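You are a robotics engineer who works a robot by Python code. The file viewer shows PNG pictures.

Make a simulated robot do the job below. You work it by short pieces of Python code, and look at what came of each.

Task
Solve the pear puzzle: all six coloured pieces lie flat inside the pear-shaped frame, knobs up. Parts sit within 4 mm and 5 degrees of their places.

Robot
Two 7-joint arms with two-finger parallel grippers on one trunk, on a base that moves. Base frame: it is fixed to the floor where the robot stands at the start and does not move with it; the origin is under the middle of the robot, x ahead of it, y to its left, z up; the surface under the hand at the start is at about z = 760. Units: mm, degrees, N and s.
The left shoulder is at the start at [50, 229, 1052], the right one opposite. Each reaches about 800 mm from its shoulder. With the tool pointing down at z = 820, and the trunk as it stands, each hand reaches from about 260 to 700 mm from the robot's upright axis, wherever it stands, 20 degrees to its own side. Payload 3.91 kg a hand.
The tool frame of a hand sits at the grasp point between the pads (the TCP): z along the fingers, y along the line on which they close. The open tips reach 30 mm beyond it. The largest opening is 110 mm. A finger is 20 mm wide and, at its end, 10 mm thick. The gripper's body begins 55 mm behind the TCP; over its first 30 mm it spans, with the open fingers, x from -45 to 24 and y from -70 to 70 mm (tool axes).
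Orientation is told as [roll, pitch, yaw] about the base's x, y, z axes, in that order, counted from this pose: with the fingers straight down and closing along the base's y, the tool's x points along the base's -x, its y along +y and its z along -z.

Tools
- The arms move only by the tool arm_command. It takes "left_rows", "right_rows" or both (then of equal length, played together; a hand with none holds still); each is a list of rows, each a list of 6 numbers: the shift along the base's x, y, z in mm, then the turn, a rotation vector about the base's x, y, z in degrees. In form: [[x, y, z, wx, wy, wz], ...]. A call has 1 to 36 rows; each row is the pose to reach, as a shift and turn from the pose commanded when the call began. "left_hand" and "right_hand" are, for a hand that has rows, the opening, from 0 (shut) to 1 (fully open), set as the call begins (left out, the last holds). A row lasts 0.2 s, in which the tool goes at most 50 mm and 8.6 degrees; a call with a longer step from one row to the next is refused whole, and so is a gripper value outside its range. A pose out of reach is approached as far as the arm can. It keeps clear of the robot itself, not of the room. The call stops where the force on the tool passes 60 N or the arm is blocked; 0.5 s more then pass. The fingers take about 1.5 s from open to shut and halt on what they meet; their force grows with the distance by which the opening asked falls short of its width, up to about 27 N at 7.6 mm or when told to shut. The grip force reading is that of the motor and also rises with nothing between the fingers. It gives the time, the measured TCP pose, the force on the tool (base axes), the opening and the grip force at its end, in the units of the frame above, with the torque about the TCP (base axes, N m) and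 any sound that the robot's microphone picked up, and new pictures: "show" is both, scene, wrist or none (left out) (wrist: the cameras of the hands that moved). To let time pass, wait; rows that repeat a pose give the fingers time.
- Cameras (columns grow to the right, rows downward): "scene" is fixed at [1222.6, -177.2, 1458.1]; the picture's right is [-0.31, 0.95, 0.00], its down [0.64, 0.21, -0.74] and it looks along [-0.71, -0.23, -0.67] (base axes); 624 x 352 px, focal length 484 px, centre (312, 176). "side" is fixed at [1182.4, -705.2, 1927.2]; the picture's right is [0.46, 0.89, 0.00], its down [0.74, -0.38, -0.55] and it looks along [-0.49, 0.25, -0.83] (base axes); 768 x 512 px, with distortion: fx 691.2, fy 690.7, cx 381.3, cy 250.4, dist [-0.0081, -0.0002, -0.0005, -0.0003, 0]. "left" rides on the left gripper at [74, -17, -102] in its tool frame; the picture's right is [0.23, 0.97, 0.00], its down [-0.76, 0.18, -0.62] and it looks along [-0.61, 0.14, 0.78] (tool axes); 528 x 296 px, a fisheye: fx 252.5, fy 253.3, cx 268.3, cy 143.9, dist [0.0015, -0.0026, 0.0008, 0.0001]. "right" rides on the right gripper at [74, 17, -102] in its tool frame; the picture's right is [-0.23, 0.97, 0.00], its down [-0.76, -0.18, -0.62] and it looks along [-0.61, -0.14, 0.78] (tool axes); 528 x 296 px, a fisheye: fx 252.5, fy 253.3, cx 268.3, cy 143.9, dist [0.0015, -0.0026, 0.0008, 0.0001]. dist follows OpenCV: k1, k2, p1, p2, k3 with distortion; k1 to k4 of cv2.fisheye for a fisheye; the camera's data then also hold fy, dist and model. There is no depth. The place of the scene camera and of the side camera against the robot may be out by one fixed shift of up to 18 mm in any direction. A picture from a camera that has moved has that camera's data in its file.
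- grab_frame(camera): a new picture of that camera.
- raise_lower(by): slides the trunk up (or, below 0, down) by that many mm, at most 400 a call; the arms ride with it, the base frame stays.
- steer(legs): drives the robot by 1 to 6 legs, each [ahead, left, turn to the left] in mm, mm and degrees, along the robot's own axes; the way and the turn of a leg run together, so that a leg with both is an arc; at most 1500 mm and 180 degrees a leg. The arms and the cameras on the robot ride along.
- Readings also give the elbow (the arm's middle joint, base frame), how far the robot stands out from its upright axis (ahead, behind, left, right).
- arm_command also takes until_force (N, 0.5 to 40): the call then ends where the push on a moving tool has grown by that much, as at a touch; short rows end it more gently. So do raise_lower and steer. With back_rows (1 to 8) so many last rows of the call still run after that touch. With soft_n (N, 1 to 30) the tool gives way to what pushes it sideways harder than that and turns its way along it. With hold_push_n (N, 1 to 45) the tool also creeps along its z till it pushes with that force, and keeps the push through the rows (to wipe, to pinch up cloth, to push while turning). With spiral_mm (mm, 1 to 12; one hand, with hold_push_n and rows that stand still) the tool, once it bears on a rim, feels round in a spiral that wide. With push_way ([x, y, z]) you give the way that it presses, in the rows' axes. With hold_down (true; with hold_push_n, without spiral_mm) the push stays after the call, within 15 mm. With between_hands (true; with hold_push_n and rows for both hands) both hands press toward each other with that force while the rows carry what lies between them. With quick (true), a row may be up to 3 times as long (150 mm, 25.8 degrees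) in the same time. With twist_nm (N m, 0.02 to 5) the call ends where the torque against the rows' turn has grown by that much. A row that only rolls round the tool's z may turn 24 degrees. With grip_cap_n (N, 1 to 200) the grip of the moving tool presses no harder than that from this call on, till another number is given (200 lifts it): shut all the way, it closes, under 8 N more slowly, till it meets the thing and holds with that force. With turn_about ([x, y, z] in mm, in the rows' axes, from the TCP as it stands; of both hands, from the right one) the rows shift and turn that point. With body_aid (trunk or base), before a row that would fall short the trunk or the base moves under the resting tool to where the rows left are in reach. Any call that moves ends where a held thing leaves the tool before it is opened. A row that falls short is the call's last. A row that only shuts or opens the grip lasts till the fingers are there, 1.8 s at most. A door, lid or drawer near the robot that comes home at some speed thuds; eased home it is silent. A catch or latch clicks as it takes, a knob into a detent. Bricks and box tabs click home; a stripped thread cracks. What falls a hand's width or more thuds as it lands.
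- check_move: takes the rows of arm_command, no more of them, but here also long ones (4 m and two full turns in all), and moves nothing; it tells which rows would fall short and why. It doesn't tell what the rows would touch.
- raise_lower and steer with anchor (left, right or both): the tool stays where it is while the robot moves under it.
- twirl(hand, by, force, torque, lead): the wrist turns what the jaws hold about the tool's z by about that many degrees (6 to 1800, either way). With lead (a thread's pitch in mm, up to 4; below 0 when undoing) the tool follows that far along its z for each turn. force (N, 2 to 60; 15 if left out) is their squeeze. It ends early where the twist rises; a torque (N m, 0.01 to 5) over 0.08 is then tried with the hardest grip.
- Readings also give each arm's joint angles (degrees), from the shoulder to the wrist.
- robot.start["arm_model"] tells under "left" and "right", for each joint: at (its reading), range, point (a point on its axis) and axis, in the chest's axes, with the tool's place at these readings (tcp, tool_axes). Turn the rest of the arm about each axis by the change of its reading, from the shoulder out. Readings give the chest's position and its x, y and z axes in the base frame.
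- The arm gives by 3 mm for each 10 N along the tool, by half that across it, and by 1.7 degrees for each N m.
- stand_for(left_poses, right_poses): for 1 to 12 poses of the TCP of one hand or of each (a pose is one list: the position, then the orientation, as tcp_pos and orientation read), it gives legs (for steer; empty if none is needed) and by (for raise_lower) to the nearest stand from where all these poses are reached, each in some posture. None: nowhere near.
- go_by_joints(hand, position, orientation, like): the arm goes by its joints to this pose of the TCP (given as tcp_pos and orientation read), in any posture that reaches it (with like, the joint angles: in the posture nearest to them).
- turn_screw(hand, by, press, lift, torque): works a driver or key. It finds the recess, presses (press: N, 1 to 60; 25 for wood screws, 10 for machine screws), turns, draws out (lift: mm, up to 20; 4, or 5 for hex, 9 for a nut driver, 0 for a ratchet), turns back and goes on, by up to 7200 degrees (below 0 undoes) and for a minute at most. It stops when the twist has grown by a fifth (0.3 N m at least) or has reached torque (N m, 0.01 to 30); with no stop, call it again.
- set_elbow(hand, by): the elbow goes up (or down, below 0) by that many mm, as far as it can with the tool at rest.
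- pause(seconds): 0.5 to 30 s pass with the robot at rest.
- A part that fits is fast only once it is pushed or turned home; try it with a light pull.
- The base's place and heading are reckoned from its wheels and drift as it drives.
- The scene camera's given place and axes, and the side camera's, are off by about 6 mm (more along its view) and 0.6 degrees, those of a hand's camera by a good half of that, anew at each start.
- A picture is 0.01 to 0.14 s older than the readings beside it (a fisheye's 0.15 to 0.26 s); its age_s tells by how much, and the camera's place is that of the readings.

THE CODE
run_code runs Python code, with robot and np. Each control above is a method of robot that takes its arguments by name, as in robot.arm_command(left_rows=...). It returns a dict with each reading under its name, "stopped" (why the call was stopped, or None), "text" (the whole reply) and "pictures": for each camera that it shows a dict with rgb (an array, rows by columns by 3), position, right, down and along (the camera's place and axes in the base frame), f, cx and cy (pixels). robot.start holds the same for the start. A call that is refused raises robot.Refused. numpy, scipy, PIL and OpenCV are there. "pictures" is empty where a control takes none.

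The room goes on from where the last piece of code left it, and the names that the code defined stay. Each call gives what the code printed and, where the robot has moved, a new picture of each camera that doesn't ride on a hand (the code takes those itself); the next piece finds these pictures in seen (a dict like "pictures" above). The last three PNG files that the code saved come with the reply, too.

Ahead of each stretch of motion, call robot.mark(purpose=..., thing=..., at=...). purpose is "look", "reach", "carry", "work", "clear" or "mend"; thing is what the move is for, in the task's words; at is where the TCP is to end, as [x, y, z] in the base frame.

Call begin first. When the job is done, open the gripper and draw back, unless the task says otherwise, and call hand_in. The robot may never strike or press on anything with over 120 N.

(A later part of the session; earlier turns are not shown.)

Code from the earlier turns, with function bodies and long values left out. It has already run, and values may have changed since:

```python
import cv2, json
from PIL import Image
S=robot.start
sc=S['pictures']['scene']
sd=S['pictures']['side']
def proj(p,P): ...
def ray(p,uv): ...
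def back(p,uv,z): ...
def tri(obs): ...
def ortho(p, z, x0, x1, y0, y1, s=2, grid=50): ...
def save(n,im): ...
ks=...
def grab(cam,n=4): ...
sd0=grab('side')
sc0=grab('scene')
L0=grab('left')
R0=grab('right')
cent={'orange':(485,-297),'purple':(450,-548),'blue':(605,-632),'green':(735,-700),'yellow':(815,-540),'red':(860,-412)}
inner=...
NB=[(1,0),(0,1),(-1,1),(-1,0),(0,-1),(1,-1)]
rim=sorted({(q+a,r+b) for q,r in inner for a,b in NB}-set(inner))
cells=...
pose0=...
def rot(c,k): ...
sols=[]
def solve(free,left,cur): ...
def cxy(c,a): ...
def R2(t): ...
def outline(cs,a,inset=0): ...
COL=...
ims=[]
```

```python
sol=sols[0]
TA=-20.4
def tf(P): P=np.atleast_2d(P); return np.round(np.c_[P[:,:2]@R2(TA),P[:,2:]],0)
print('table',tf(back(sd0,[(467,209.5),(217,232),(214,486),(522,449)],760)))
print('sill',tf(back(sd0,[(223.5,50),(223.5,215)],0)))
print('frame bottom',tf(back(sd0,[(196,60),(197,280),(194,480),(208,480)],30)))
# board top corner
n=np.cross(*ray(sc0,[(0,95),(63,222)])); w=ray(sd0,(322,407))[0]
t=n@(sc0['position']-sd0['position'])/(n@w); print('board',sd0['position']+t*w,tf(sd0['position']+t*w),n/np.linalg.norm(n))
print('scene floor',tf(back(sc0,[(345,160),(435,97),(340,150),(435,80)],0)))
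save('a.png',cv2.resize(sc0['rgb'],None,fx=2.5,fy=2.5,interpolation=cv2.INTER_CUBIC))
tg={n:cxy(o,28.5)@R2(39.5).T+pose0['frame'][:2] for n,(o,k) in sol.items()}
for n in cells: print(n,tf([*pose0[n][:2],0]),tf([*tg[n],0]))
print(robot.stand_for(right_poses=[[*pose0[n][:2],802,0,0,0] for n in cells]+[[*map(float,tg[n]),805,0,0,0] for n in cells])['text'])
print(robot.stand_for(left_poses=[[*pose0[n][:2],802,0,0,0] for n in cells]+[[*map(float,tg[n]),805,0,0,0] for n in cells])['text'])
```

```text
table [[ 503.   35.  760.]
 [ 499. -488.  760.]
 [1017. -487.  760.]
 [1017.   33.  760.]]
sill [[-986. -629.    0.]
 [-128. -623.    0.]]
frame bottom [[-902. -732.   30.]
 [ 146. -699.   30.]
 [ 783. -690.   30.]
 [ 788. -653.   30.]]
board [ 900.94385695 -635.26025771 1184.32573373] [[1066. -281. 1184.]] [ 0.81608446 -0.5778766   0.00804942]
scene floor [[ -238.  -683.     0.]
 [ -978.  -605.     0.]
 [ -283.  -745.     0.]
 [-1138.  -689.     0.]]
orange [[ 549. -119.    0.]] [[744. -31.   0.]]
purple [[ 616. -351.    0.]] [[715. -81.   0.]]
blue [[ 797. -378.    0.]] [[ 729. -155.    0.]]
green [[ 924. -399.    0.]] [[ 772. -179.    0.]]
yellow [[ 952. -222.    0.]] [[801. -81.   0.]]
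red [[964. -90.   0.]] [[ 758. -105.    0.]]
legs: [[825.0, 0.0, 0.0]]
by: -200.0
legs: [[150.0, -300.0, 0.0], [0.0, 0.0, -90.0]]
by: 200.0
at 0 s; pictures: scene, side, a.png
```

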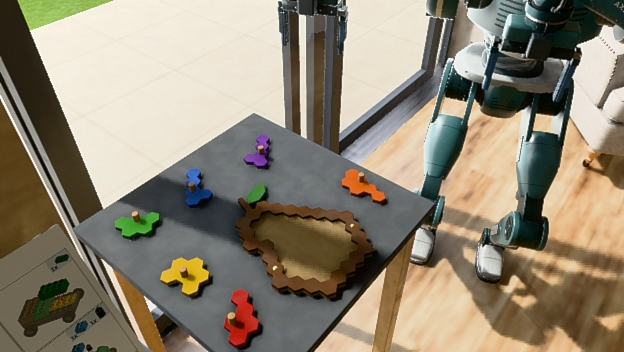

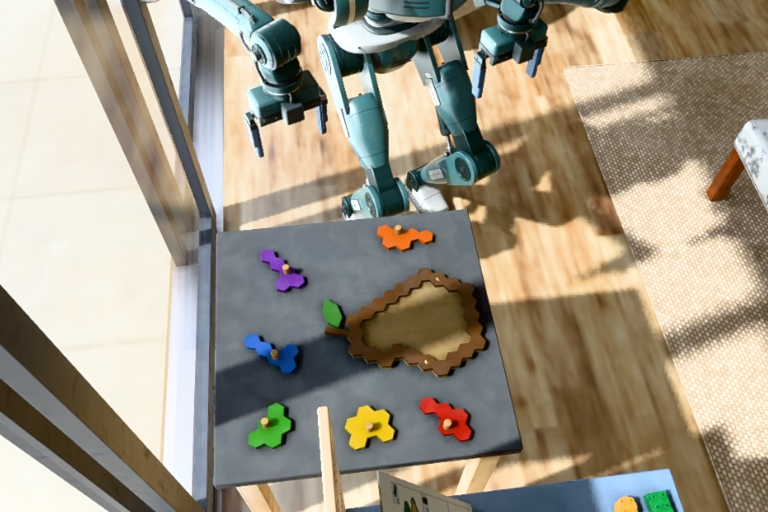

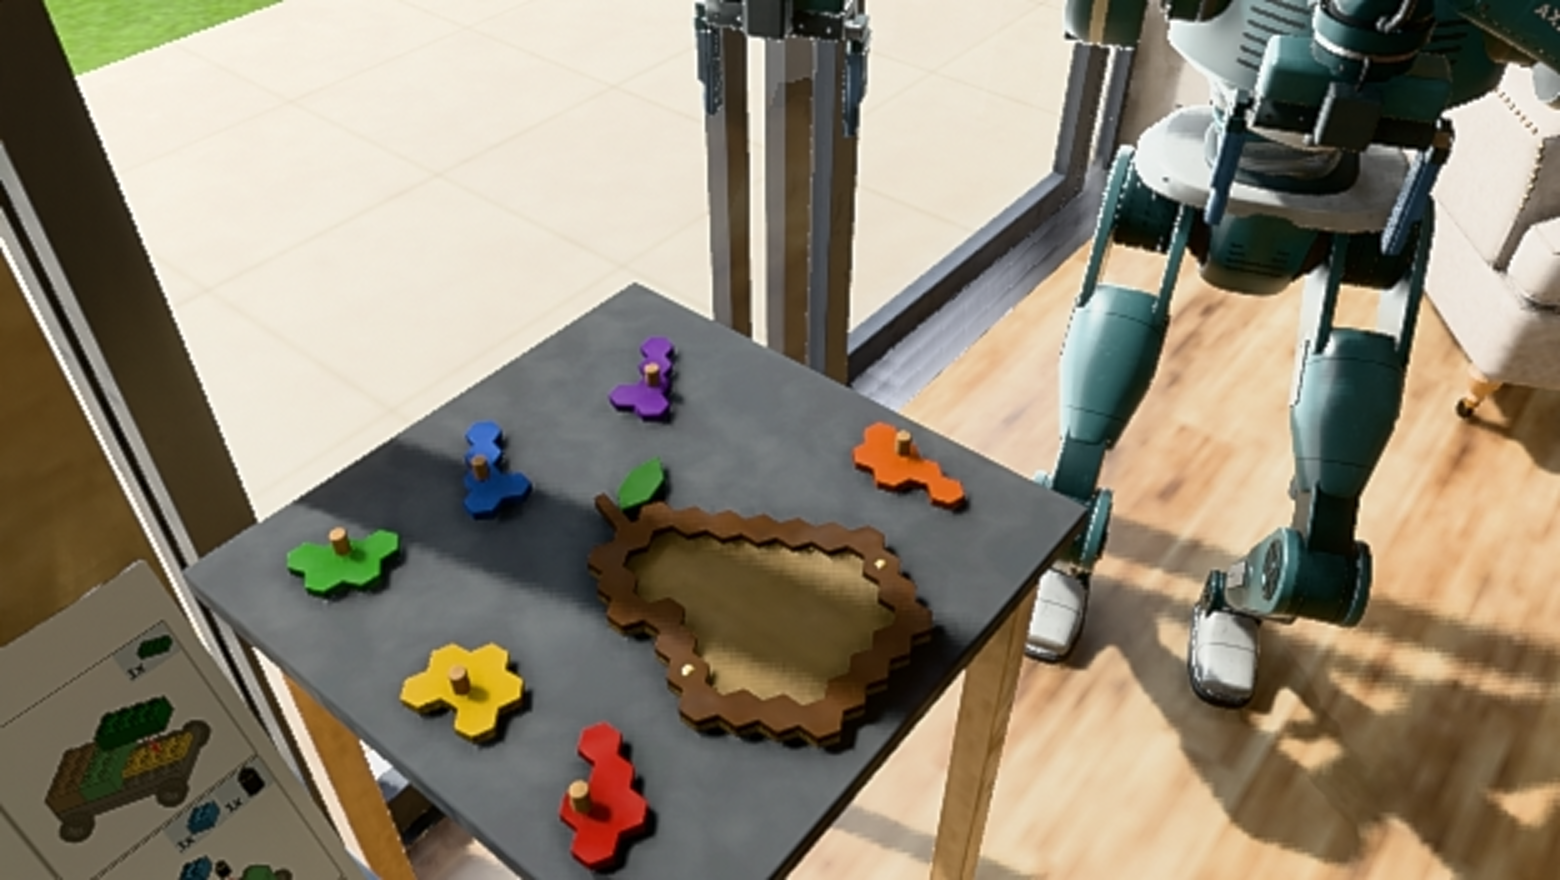

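```python
from scipy.spatial.transform import Rotation as Rot
from scipy.optimize import least_squares
print('toe',back(sc0,[(1225/2.5,706/2.5),(1050/2.5,660/2.5)],0))
print('pelvis',tri([(sd0,(775/2,100/2)),(sc0,(1290/2.5,226/2.5))]))
AM=S['arm_model']
def rod(a,t):
    K=np.array([[0,-a[2],a[1]],[a[2],0,-a[0]],[-a[1],a[0],0]]); return np.eye(3)+np.sin(t)*K+(1-np.cos(t))*K@K
def fk(h,q):
    m=AM[h]; R=np.eye(3); t=np.zeros(3); pts=[]
    for i in range(7):
        p=np.array(m['point'][i]); pts.append(R@p+t)
        Ri=rod(np.array(m['axis'][i])/np.linalg.norm(m['axis'][i]),np.radians(q[i]-m['at'][i]))
        t=R@(p-Ri@p)+t; R=R@Ri
    return R@np.array(m['tcp'])+t, R@np.array(m['tool_axes']).T, np.array(pts)
D0=np.diag([-1.,1,-1])
def Rtool(o): return Rot.from_euler('xyz',o,degrees=True).as_matrix()@D0
for h in AM:
    p=np.array(AM[h]['point']); print(h,np.linalg.norm(p[3]-p[1]),np.linalg.norm(p[5]-p[3]))
    q=list(AM[h]['at'])
    for e in (2,10,20,30,40): q[3]=e; pp=fk(h,q)[2]; print(e,np.linalg.norm(pp[5]-pp[1]))
for d in (620,640,660,680,700,720):
    print(d,robot.check_move(right_rows=[[d-355.8,-229+445,802-1018.2,0,0,0]])['text'])
for d in (620,640,660,680,700,720):
    print(d,robot.check_move(left_rows=[[d-415.3,229+34,802-1026.4,0,0,0]])['text'])
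```

```text
toe [[  39.44023164  117.40758337    0.        ]
 [  34.29060952 -135.55928203    0.        ]]
pelvis (array([-164.04573328,   14.86414149,  653.92686115]), [array([ 2.7, -5.2]), array([-4.7,  3.2])])
left 310.6939008091404 300.62731080192964
2 610.6136595854553
10 611.1774589679362
20 607.6971632786314
30 599.5932121099802
40 586.9273345935391
right 310.70774048935436 300.6629508270016
2 610.6665210859043
10 611.2253670241016
20 607.7385492367681
30 599.6277553744521
40 586.9547664556159
620 right hand would fall short: row 1 (row 1: joint 1, 2 at its end (1 is at the shoulder); short by 91.0 mm and 0.0 degrees; another posture of the arm reaches the last pose; with body_aid the robot looks for a place from which the rows are in reach)
640 right hand would fall short: row 1 (row 1: joint 1, 2 at its end (1 is at the shoulder); short by 107.0 mm and 0.0 degrees; another posture of the arm reaches the last pose; with body_aid the robot looks for a place from which the rows are in reach)
660 right hand would fall short: row 1 (row 1: joint 1, 2 at its end (1 is at the shoulder); short by 125.0 mm and 0.0 degrees; another posture of the arm reaches the last pose; with body_aid the robot looks for a place from which the rows are in reach)
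680 right hand would fall short: row 1 (row 1: joint 1, 2 at its end (1 is at the shoulder); short by 143.0 mm and 0.0 degrees; no clear posture reaches the last pose from here; it does with the base 100.0 mm ahead and 0.0 to the left; it does with the tool turned by [0.0, -30.0, 0.0] degrees about the base axes; with body_aid the robot looks for a place from which the rows are in reach)
700 right hand would fall short: row 1 (row 1: joint 1, 2 at its end (1 is at the shoulder); short by 161.0 mm and 0.0 degrees; no clear posture reaches the last pose from here; it does with the base 100.0 mm ahead and 0.0 to the left; it does with the tool turned by [0.0, -30.0, 0.0] degrees about the base axes; with body_aid the robot looks for a place from which the rows are in reach)
720 right hand would fall short: row 1 (row 1: joint 1, 2 at its end (1 is at the shoulder); short by 179.0 mm and 0.0 degrees; no clear posture reaches the last pose from here; it does with the base 200.0 mm ahead and 0.0 to the left; with body_aid the robot looks for a place from which the rows are in reach)
620 every row is in reach
640 every row is in reach
660 every row is in reach
680 left hand would fall short: row 1 (row 1: the arm is stretched; short by 34.0 mm and 0.0 degrees; no clear posture reaches the last pose from here; it does with the base 100.0 mm ahead and 0.0 to the left; it does with the tool turned by [0.0, -30.0, 0.0] degrees about the base axes; with body_aid the robot looks for a place from which the rows are in reach)
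700 left hand would fall short: row 1 (row 1: the arm is stretched; short by 63.0 mm and 0.0 degrees; no clear posture reaches the last pose from here; it does with the base 100.0 mm ahead and 0.0 to the left; it does with the tool turned by [0.0, -30.0, 0.0] degrees about the base axes; with body_aid the robot looks for a place from which the rows are in reach)
720 left hand would fall short: row 1 (row 1: the arm is stretched; short by 92.0 mm and 0.0 degrees; no clear posture reaches the last pose from here; it does with the base 200.0 mm ahead and 0.0 to the left; with body_aid the robot looks for a place from which the rows are in reach)
at 0 s; pictures: scene, side
```

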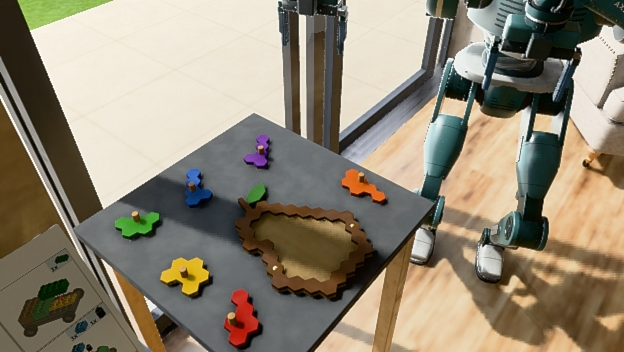

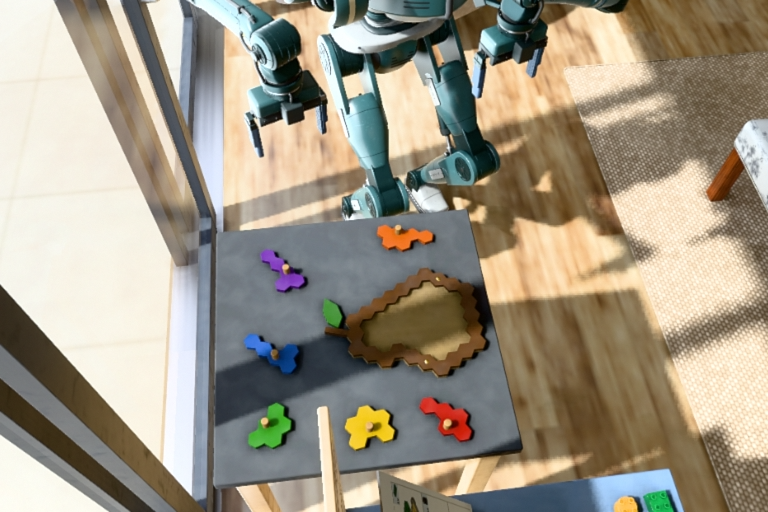

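```python
from scipy.ndimage import map_coordinates, gaussian_filter
def corr(p,c):
    q=dict(p); A=np.array([p['right'],p['down'],p['along']]).T
    U,_,Vt=np.linalg.svd(A); A=U@Vt
    q['position']=np.asarray(p['position'])+A@np.asarray(c[:3]); B=A@Rot.from_rotvec(np.radians(c[3:6])).as_matrix()
    q['right'],q['down'],q['along']=B.T; return q
def samples(cs,sign=1,ts=(.25,.42,.58,.75)):
    V=outline(cs,1.0); W=np.roll(V,-1,0); d=(W-V); d/=np.linalg.norm(d,axis=1,keepdims=True); N=np.c_[d[:,1],-d[:,0]]*sign
    return np.concatenate([V+(W-V)*t for t in ts]),np.concatenate([N]*len(ts))
SM={n:samples(c) for n,c in cells.items()}; SM['fin']=samples(inner,-1); SM['fout']=samples(inner+rim)
def mpts(name,pose,a,inset,z,idx=slice(None)):
    P,N=SM[name]; P=P[idx];N=N[idx]; R=R2(pose[2]); Q=(P*a-N*inset)@R.T+np.asarray(pose[:2])
    return np.c_[Q,np.full(len(Q),z)],np.c_[N@R.T,np.zeros(len(Q))]
def find_edges(p,P,N,rng,mask=None,thr=6):
    if '_f' not in p: p['_f']=p['rgb'].astype(np.float32)
    uv=proj(p,P); T=np.cross([0,0,1],N); t=proj(p,P+T*.5)-uv; t/=np.linalg.norm(t,axis=1,keepdims=True); n=np.c_[t[:,1],-t[:,0]]
    n*=np.sign(((proj(p,P+N*.5)-uv)*n).sum(1))[:,None]
    s=np.arange(-rng-1.5,rng+1.51,.25); prof=0
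    for o in(-.8,0,.8):
        G=(uv[:,None]+n[:,None]*s[None,:,None]+t[:,None]*o).astype(np.float32)
        prof=prof+cv2.remap(p['_f'],G[...,0],G[...,1],cv2.INTER_CUBIC)/3
    g=gaussian_filter(prof,(0,2,0),order=(0,1,0))*4; g=np.linalg.norm(g,axis=2)
    pk=(g[:,1:-1]>=g[:,:-2])&(g[:,1:-1]>=g[:,2:])&(np.abs(s[1:-1])<=rng)
    sc_=g[:,1:-1]*pk*np.exp(-.5*(s[1:-1]/rng)**2); i=sc_.argmax(1)+1; r=np.arange(len(i))
    den=g[r,i-1]-2*g[r,i]+g[r,i+1]; off=s[i]+.25*np.clip(.5*(g[r,i-1]-g[r,i+1])/np.minimum(den,-1e-6),-1,1)
    H,W=p['rgb'].shape[:2]
    ok=(sc_.max(1)>thr)&(uv[:,0]>4)&(uv[:,0]<W-5)&(uv[:,1]>4)&(uv[:,1]<H-5)
    if mask is not None: ok&=mask[np.clip(uv[:,1].astype(int),0,H-1),np.clip(uv[:,0].astype(int),0,W-1)]==0
    return uv+n*off[:,None],n,ok
def knobmask(p,xy,z0,z1,r=7,m=None):
    an=np.linspace(0,2*np.pi,16); C=np.c_[np.cos(an),np.sin(an)]*r+np.asarray(xy[:2])
    uv=proj(p,np.r_[np.c_[C,np.full(16,z0)],np.c_[C,np.full(16,z1)]])
    if m is None: m=np.zeros(p['rgb'].shape[:2],np.uint8)
    h=cv2.convexHull(np.int32(np.round(uv))); cv2.fillConvexPoly(m,h,1); cv2.polylines(m,[h],True,1,3); return m
def polymask(polys,sc=1,off=(0,0)):
    m=np.zeros((296,528),np.uint8)
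    for q in polys: cv2.fillPoly(m,[np.int32((np.array(q)-off)/sc)],1)
    return cv2.dilate(m,np.ones((7,7),np.uint8))
L0['mask']=polymask([[(130,440),(190,350),(300,225),(385,170),(420,175),(415,235),(350,395),(1267,490),(1267,710),(60,710)]],2.4)
R0['mask']=polymask([[(250,1230),(350,1065),(420,985),(445,985),(470,1040),(420,1198),(960,1120),(878,965),(878,892),(900,890),(985,950),(1070,1080),(1110,1085),(1267,1420),(150,1420)]],2.4,(0,710))
class Par:
    def __init__(s): s.v={}; s.p={}; s.sg={}
    def add(s,k,v,sg): s.v[k]=np.atleast_1d(np.array(v,float)); s.p[k]=s.v[k].copy(); s.sg[k]=np.broadcast_to(np.array(sg,float),s.v[k].shape).copy()
    def solve(s,keys,fun,fs=.5):
        x0=np.concatenate([s.v[k] for k in keys]); pr=np.concatenate([s.p[k] for k in keys]); sg=np.concatenate([s.sg[k] for k in keys])
        def put(x):
            i=0
            for k in keys: s.v[k]=x[i:i+len(s.v[k])].copy(); i+=len(s.v[k])
        def f(d):
            put(x0+d); r=fun(); r=np.sign(r)*np.sqrt(np.log1p((r/fs)**2))
            return np.r_[r,(x0+d-pr)/sg]
        o=least_squares(f,np.zeros(len(x0)),x_scale=np.minimum(sg,1),max_nfev=15); put(x0+o.x)
        sd_=np.sqrt(np.diag(np.linalg.inv(o.jac.T@o.jac))); s.sd={}; i=0
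        for k in keys: s.sd[k]=sd_[i:i+len(s.v[k])]; i+=len(s.v[k])
        return fun()
np.set_printoptions(precision=2,suppress=True,linewidth=160)
B=Par()
for n in pose0: B.add(n,pose0[n],[30,30,10])
B.add('a',28.6,1);B.add('ins',.7,1);B.add('fins',0,1);B.add('zp',768,8);B.add('dzf',5,4)
for c in('side','scene'): B.add(c,np.zeros(6),[12,12,12,.6,.6,.6])
for c in('left','right'): B.add(c,np.zeros(6),[2.5,2.5,2.5,.3,.3,.3])
def model0(name,idx=slice(None)):
    v=B.v
    if name in cells: return mpts(name,v[name],v['a'][0],v['ins'][0],v['zp'][0],idx)
    return mpts(name,v['frame'],v['a'][0],v['fins'][0] if name=='fin' else 0,v['zp'][0]+v['dzf'][0],idx)
def overlay(p,curves,s=2.5,pts=None,box=None):
    x0,y0,x1,y1=box or (0,0,p['rgb'].shape[1],p['rgb'].shape[0])
    im=cv2.resize(p['rgb'][y0:y1,x0:x1],None,fx=s,fy=s,interpolation=cv2.INTER_CUBIC)
    for P in curves:
        for u in (proj(p,P)-[x0,y0]+.5)*s-.5: cv2.circle(im,(int(round(u[0])),int(round(u[1]))),1,(255,255,255),-1)
    if pts is not None:
        for u in (pts-[x0,y0]+.5)*s-.5: cv2.circle(im,(int(round(u[0])),int(round(u[1]))),1,(0,255,255),-1)
    return im
# hand-picked knob tops for the initial alignment
kobs=[]
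for k,(a,b) in ks.items():
    if k in cells: kobs+=[(sd0,k,(np.array(a)+.5)/4-.5+[200,190]),(sc0,k,(np.array(b)+.5)/4-.5+[60,100])]
for k,u in {'orange':(233,124),'purple':(28,96),'blue':(12,246),'green':(16,320),'yellow':(116,406)}.items(): kobs.append((L0,k,(np.array(u)+.5)/2.4-.5))
for k,u in {'purple':(566,984),'blue':(523,1161)}.items(): kobs.append((R0,k,(np.array(u)-[0,710]+.5)/2.4-.5))
B.add('hk',20,5)
def kres(): return np.concatenate([proj(corr(p,B.v[p['cam']]),[*B.v[k][:2],B.v['zp'][0]+B.v['hk'][0]])-u for p,k,u in kobs])
print(B.solve(list(B.v),kres,1.5))
sh=np.mean([B.v[n][:2]-pose0[n][:2] for n in cells],0); B.v['frame'][:2]+=sh
views=[sd0,sc0,L0,R0]
for rng in(3,2,1.5,1.2):
    obs=[]
    for p in views:
        q=corr(p,B.v[p['cam']]); m=p.get('mask',np.zeros(p['rgb'].shape[:2],np.uint8)).copy()
        for n in cells: knobmask(q,B.v[n],B.v['zp'][0],B.v['zp'][0]+B.v['hk'][0],7,m)
        for n in SM:
            P,N=model0(n); e,nn,ok=find_edges(q,P,N,rng,m)
            d=q['position']-P; ok&=((d*N).sum(1)/d[:,2]<0.05)
            obs.append((p,n,np.where(ok)[0],e[ok],nn[ok]))
    def res():
        Q={p['cam']:corr(p,B.v[p['cam']]) for p in views}
        return np.concatenate([((proj(Q[p['cam']],model0(n,i)[0])-e)*nn).sum(1) for p,n,i,e,nn in obs if len(i)]+[kres()])
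    r=B.solve(list(B.v),res); print(len(r),np.median(abs(r)))
for k in B.v: print(k,B.v[k],B.sd[k])
cur=[model0(n)[0] for n in SM]
save('a.png',overlay(corr(sd0,B.v['side']),cur,5,box=(235,210,500,460)))
save('b.png',np.vstack([overlay(corr(p,B.v[p['cam']]),cur,3,box=(0,0,460,200)) for p in(L0,R0)]))
```

```text
[-0.15  0.52  0.49 -0.44  0.82  0.53  0.24 -0.12  0.39  0.01 -0.03 -0.17  0.21 -0.48 -0.4   0.08 -0.34 -0.37 -0.33  0.08 -0.68 -0.04  0.31  0.57 -0.08  0.02
  0.   -0.22  0.59 -0.25 -1.09  0.41  1.17  0.19 -0.71 -0.12 -0.76  0.27]
1212 0.12876803572937956
1253 0.10647586560463553
1249 0.10472125302628875
1248 0.1041771520655566
orange [ 485.66 -292.99   53.61] [1.97 1.88 0.3 ]
purple [ 467.37 -528.12   19.18] [2.08 2.46 0.28]
blue [ 623.18 -617.24   27.39] [2.6  2.91 0.29]
green [ 731.27 -680.32    2.16] [3.06 3.26 0.43]
yellow [ 818.65 -528.2    48.31] [3.27 2.76 0.36]
red [ 875.93 -409.83   40.97] [3.46 2.53 0.34]
frame [ 597.4  -294.96   39.12] [2.28 1.96 0.18]
a [27.92] [0.16]
ins [0.44] [0.09]
fins [0.16] [0.13]
zp [770.93] [2.81]
dzf [4.11] [0.26]
side [ 4.94 -4.27 20.01 -0.29  0.41  0.32] [4.32 4.06 6.85 0.13 0.15 0.16]
scene [  9.89   3.53 -19.57  -0.08   0.15  -0.21] [3.54 2.96 5.28 0.08 0.15 0.12]
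left [ 0.5   0.83  0.52 -0.24  0.2   0.07] [2.07 1.97 1.9  0.11 0.14 0.15]
right [-2.67 -0.7  -0.26 -0.19 -0.21 -0.01] [2.08 1.94 1.86 0.18 0.18 0.15]
hk [18.42] [0.47]
at 0 s; pictures: a.png, b.png
```

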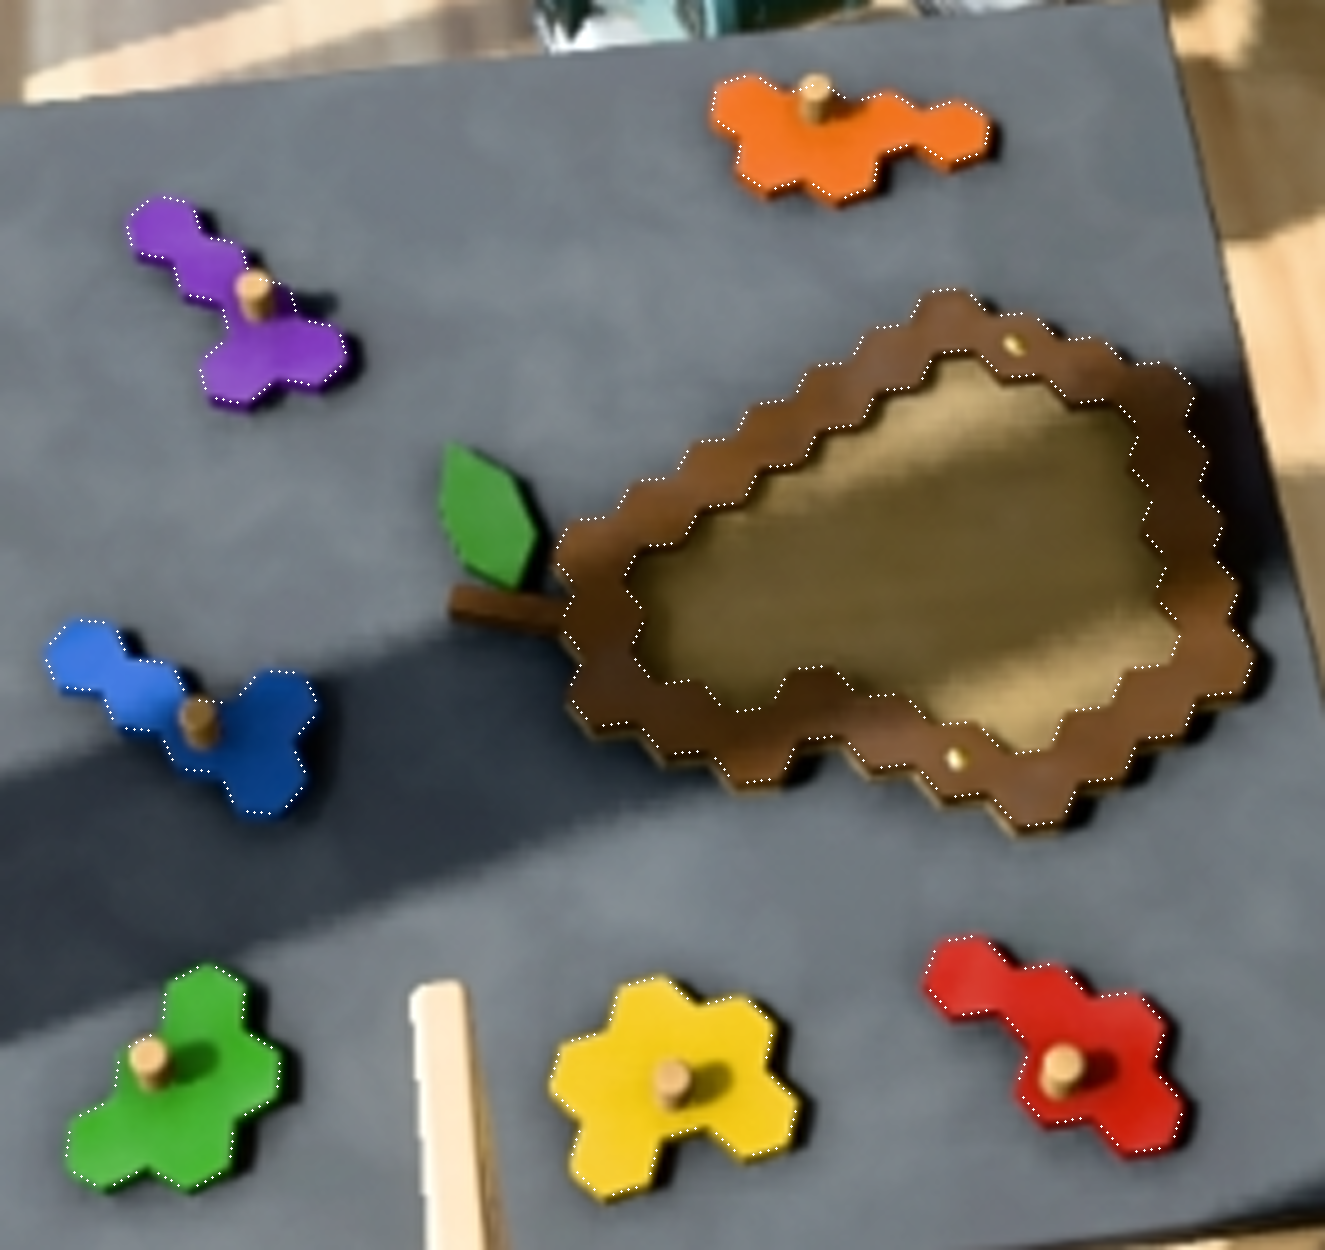

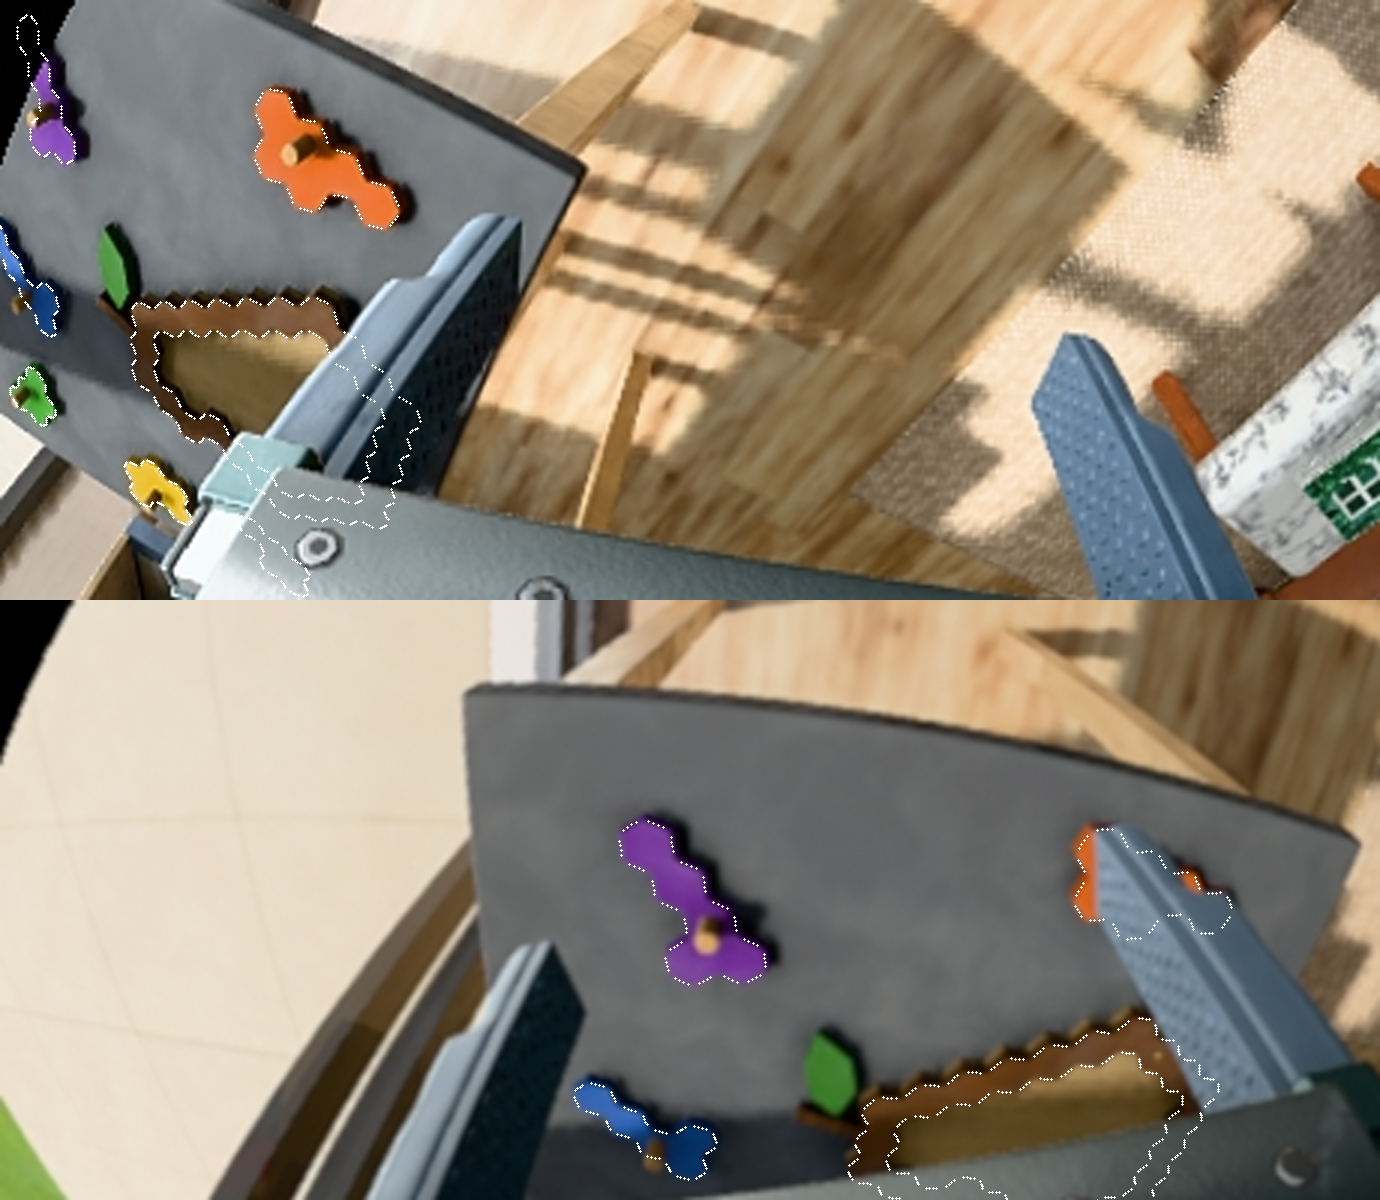

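```python
def target(n,fr,a):
    o,k=sol[n]; return np.r_[cxy(o,a)@R2(fr[2]).T+fr[:2],fr[2]+60*k]
wrap=lambda t:(t+180)%360-180
def ik(h,p,R,q0,ez=None):
    lo,hi=np.array(AM[h]['range']).T
    def f(q):
        t,Rq,pts=fk(h,q)
        return np.r_[t-p,Rot.from_matrix(Rq@R.T).as_rotvec()*300,(q-q0)*.01,[] if ez is None else [(pts[3][2]-ez)*.1]]
    o=least_squares(f,np.clip(q0,lo+.01,hi-.01),bounds=(lo,hi)); return o.x,np.linalg.norm(o.fun[:6]),fk(h,o.x)[2][3]
order=['orange','purple','blue','yellow','green','red']
pickyaw={'orange':50,'purple':-25,'blue':85,'yellow':-55,'green':60,'red':-30}  # table frame
stand={'A':(205,40),'B':(365,40)}
q=np.array([20,50,-40,100,90,-90,30.])
for n in order:
    st=stand['A' if n in order[:3] else 'B']; T=target(n,B.v['frame'],28); dy=wrap(T[2]-B.v[n][2])
    for lab,P,y in(('pick',B.v[n],pickyaw[n]),('place',T,pickyaw[n]+dy)):
        for z in(803,860):
            p=np.r_[P[:2]@R2(TA)-st,z-1050.4]
            q,e,el=ik('right',p,Rtool([0,0,y]),q,-90); print(n,lab,p.round(),round(y),q.round(),round(e,1),el.round())
print(robot.check_move(left_rows=[[-90,380,-60,0,0,0]])['text'])
```

```text
orange pick [ 352. -145. -247.] 50 [ 66.  44. -76. 125.  75. -97.  27.] 0.0 [ 267. -432.  -90.]
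orange pick [ 352. -145. -190.] 50 [  66.   42.  -64.  126.   81. -108.   29.] 0.0 [ 276. -422.  -90.]
orange place [ 542.  -60. -247.] -24 [ 72.  13. -70.  70.  68. -98.  76.] 0.0 [ 342. -283.  -90.]
orange place [ 542.  -60. -190.] -24 [  71.   10.  -57.   71.   61. -109.   75.] 0.0 [ 345. -269.  -90.]
purple pick [ 417. -372. -247.] -25 [ 42.  67. -42. 106.  74. -97.  56.] 0.0 [ 151. -509.  -90.]
purple pick [ 417. -372. -190.] -25 [  45.   65.  -33.  107.   76. -108.   56.] 0.0 [ 162. -504.  -90.]
purple place [ 514. -109. -247.] 115 [ 71.  25. -72.  83.  71. -97. -60.] 0.0 [ 326. -341.  -90.]
purple place [ 514. -109. -190.] 115 [  70.   22.  -60.   84.   69. -109.  -61.] 0.0 [ 330. -329.  -90.]
blue pick [ 594. -401. -247.] 85 [ 67.  35. -45.  48.  55. -98. -83.] 0.0 [ 295. -397.  -90.]
blue pick [ 594. -401. -190.] 85 [  67.   30.  -26.   49.   38. -110.  -87.] 0.0 [ 308. -377.  -90.]
blue place [ 527. -182. -247.] -23 [  46.  -23.   21.   80.  -35. -115.    6.] 20.1 [ 270. -115. -188.]
blue place [ 527. -182. -190.] -23 [  55.  -23.   26.   74.  -39. -115.    5.] 51.2 [ 296. -116. -152.]
yellow pick [ 586. -250. -247.] -55 [  65.  -23.   52.   63.  -56. -102.   26.] 0.4 [ 320. -122. -111.]
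yellow pick [ 586. -250. -190.] -55 [  69.  -22.   48.   65.  -57. -109.   26.] 0.0 [ 328. -124.  -90.]
yellow place [ 438. -109. -247.] 116 [ 69.  32. -75. 103.  74. -97. -48.] 0.0 [ 307. -378.  -91.]
yellow place [ 438. -109. -190.] 116 [  69.   30.  -64.  104.   76. -108.  -48.] 0.0 [ 313. -368.  -90.]
green pick [ 558. -423. -247.] 60 [ 63.  46. -50.  61.  64. -98. -53.] 0.0 [ 259. -440.  -90.]
green pick [ 558. -423. -190.] 60 [  64.   42.  -36.   62.   55. -110.  -56.] 0.0 [ 271. -429.  -90.]
green place [ 409. -206. -247.] -23 [ 63.  50. -68. 114.  75. -97.  83.] 0.0 [ 243. -455.  -90.]
green place [ 409. -206. -190.] -23 [  63.   48.  -57.  115.   79. -108.   84.] 0.0 [ 253. -447.  -90.]
red pick [ 599. -119. -247.] -30 [ 71.  12. -60.  54.  60. -98.  65.] 0.0 [ 344. -275.  -90.]
red pick [ 599. -119. -190.] -30 [  70.    7.  -44.   55.   47. -110.   61.] 0.0 [ 346. -255.  -90.]
red place [ 396. -133. -247.] 88 [ 68.  39. -75. 115.  75. -97. -16.] 0.0 [ 285. -411.  -90.]
red place [ 396. -133. -190.] 88 [  68.   37.  -64.  116.   79. -108.  -15.] 0.0 [ 293. -401.  -90.]
every row is in reach
at 0 s; pictures: scene, side
```

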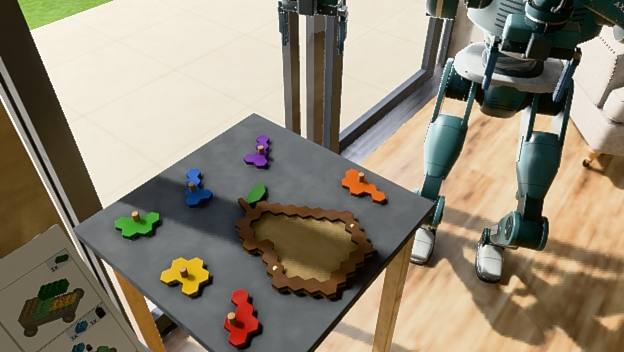

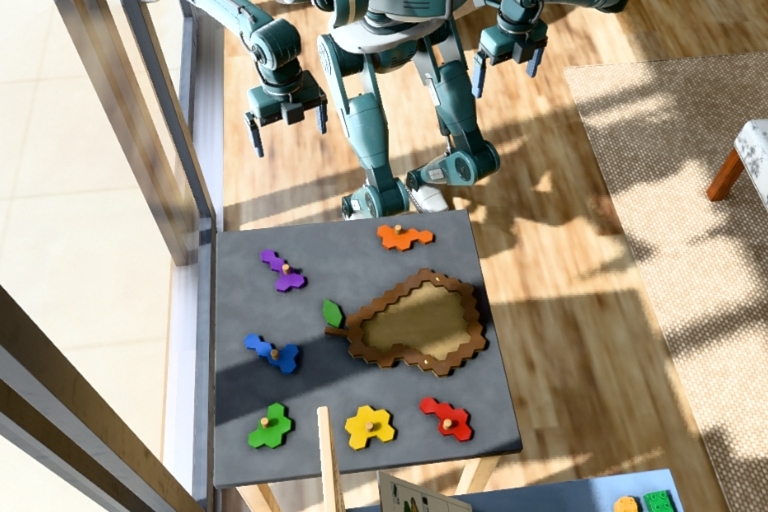

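```python
def ease(n): t=np.arange(1,n+1)/n; return .5*t+.5*(3*t**2-2*t**3)
def brief(r,h='right'):
    print('t',r['time'],'stop',r['stopped'],*[f"{k}={np.array(r[h+'_'+k])}" for k in('tcp_pos','orientation','force','ft_torque','grip_width','gripper_force','joint angles','elbow')],'base',r['robot x, y, heading'],'chest',r['chest position'],{k:v for k,v in r.items() if 'sound' in k or 'heard' in k})
robot.mark(purpose='clear',thing='left hand, out of the way of the puzzle',at=[345,316,926])
r=robot.arm_command(left_rows=[[-70*s,350*s,-100*s,0,0,0] for s in ease(11)]); brief(r,'left')
robot.mark(purpose='reach',thing='orange piece',at=[486,-293,804])
r=robot.go_by_joints(hand='right',position=[352,-150,890],orientation=[0,0,50],like=[70,42,-64,126,81,-108,29]); brief(r); print(r['text'])
```

```text
t 2.6 stop None tcp_pos=[346.1 318.4 928.1] orientation=[-0.1  0.   0. ] force=[-0.4  0.2 -0.2] ft_torque=[-0.01  0.    0.02] grip_width=109.9 gripper_force=0.0 joint angles=[  93.7   77.3  -80.1  125.2   98.7 -100.5   48.8] elbow=[ 137.8  524.9 1059. ] base [2.9, -2.7, -0.3] chest [0.1, -0.5, 1049.9] {}
t 5.8 stop None tcp_pos=[ 351.6 -150.2  890.3] orientation=[-0.2  0.  49.9] force=[-0.9 -0.6 -0.6] ft_torque=[-0.01 -0.02  0.  ] grip_width=110.3 gripper_force=0.0 joint angles=[  81.1   45.3  -74.2  125.9   90.4 -101.4   29.8] elbow=[ 283.8 -436.2 1018.9] base [2.9, -2.7, -0.3] chest [0.1, -0.7, 1050.5] {}
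time: 5.8
left_tcp_pos: [346.1, 318.1, 928.0]
left_orientation: [0.0, 0.0, 0.0]
left_force: [0.1, -0.2, -0.7]
left_ft_torque: [-0.02, 0.0, 0.01]
left_grip_width: 109.9
left_gripper_force: 0.0
left_joint angles: [93.7, 77.2, -80.1, 125.3, 98.5, -100.5, 49.0]
left_elbow: [136.8, 526.4, 1060.6]
right_tcp_pos: [351.6, -150.2, 890.3]
right_orientation: [-0.2, 0.0, 49.9]
right_force: [-0.9, -0.6, -0.6]
right_ft_torque: [-0.01, -0.02, 0.0]
right_grip_width: 110.3
right_gripper_force: 0.0
right_joint angles: [81.1, 45.3, -74.2, 125.9, 90.4, -101.4, 29.8]
right_elbow: [283.8, -436.2, 1018.9]
trunk travel left (down, up): [-272.0, 231.0]
robot x, y, heading: [2.9, -2.7, -0.3]
stands out: [412.0, 295.0, 591.0, 501.0]
chest position: [0.1, -0.7, 1050.5]
chest axes: [[1.0, 0.0, 0.0], [0.0, 1.0, 0.0001], [0.0, -0.0001, 1.0]]
at 6 s; pictures: scene, side
```

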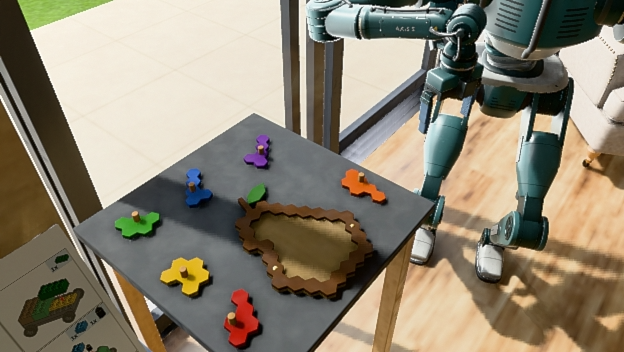

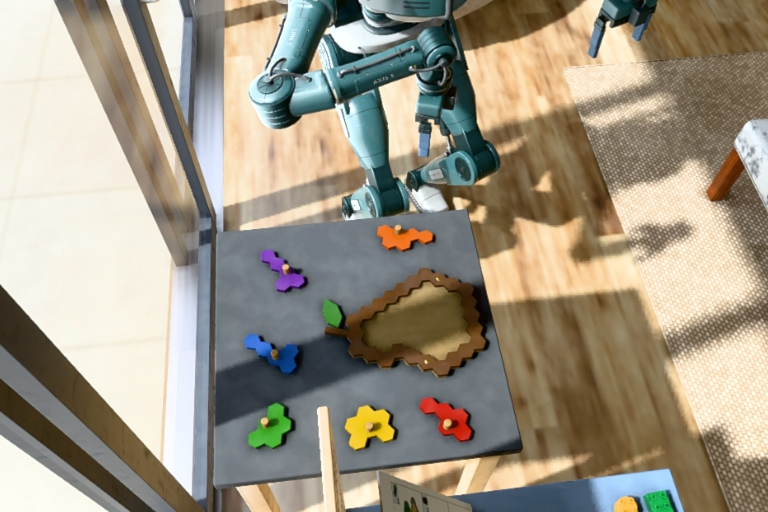

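```python
R1=grab('right'); R1['r']=r
r=robot.steer(legs=[[206,3,-20.1]]); brief(r); print(r['stands out'],r['chest axes'])
W1=grab('right'); W1['r']=r
save('a.png',cv2.resize(np.vstack([R1['rgb'],W1['rgb']]),None,fx=2.4,fy=2.4,interpolation=cv2.INTER_CUBIC))
print(W1['position'],W1['along'])
```

```text
t 7.7 stop None tcp_pos=[ 477.9 -292.   890. ] orientation=[-0.1  0.  30.2] force=[0.2 0.  0.9] ft_torque=[-0.03 -0.01  0.  ] grip_width=110.3 gripper_force=0.1 joint angles=[  81.1   45.4  -74.2  125.9   90.4 -101.3   29.8] elbow=[ 314.8 -539.3 1020.9] base [198.9, -30.4, -19.6] chest [197.2, -30.9, 1051.6] {}
[413.0, 295.0, 591.0, 501.0] [[0.9413, -0.3375, -0.0002], [0.3375, 0.9413, 0.0001], [0.0002, -0.0002, 1.0]]
[ 405.1 -312.4  992.5] [ 0.59  0.18 -0.78]
at 8 s; pictures: scene, side, a.png
```

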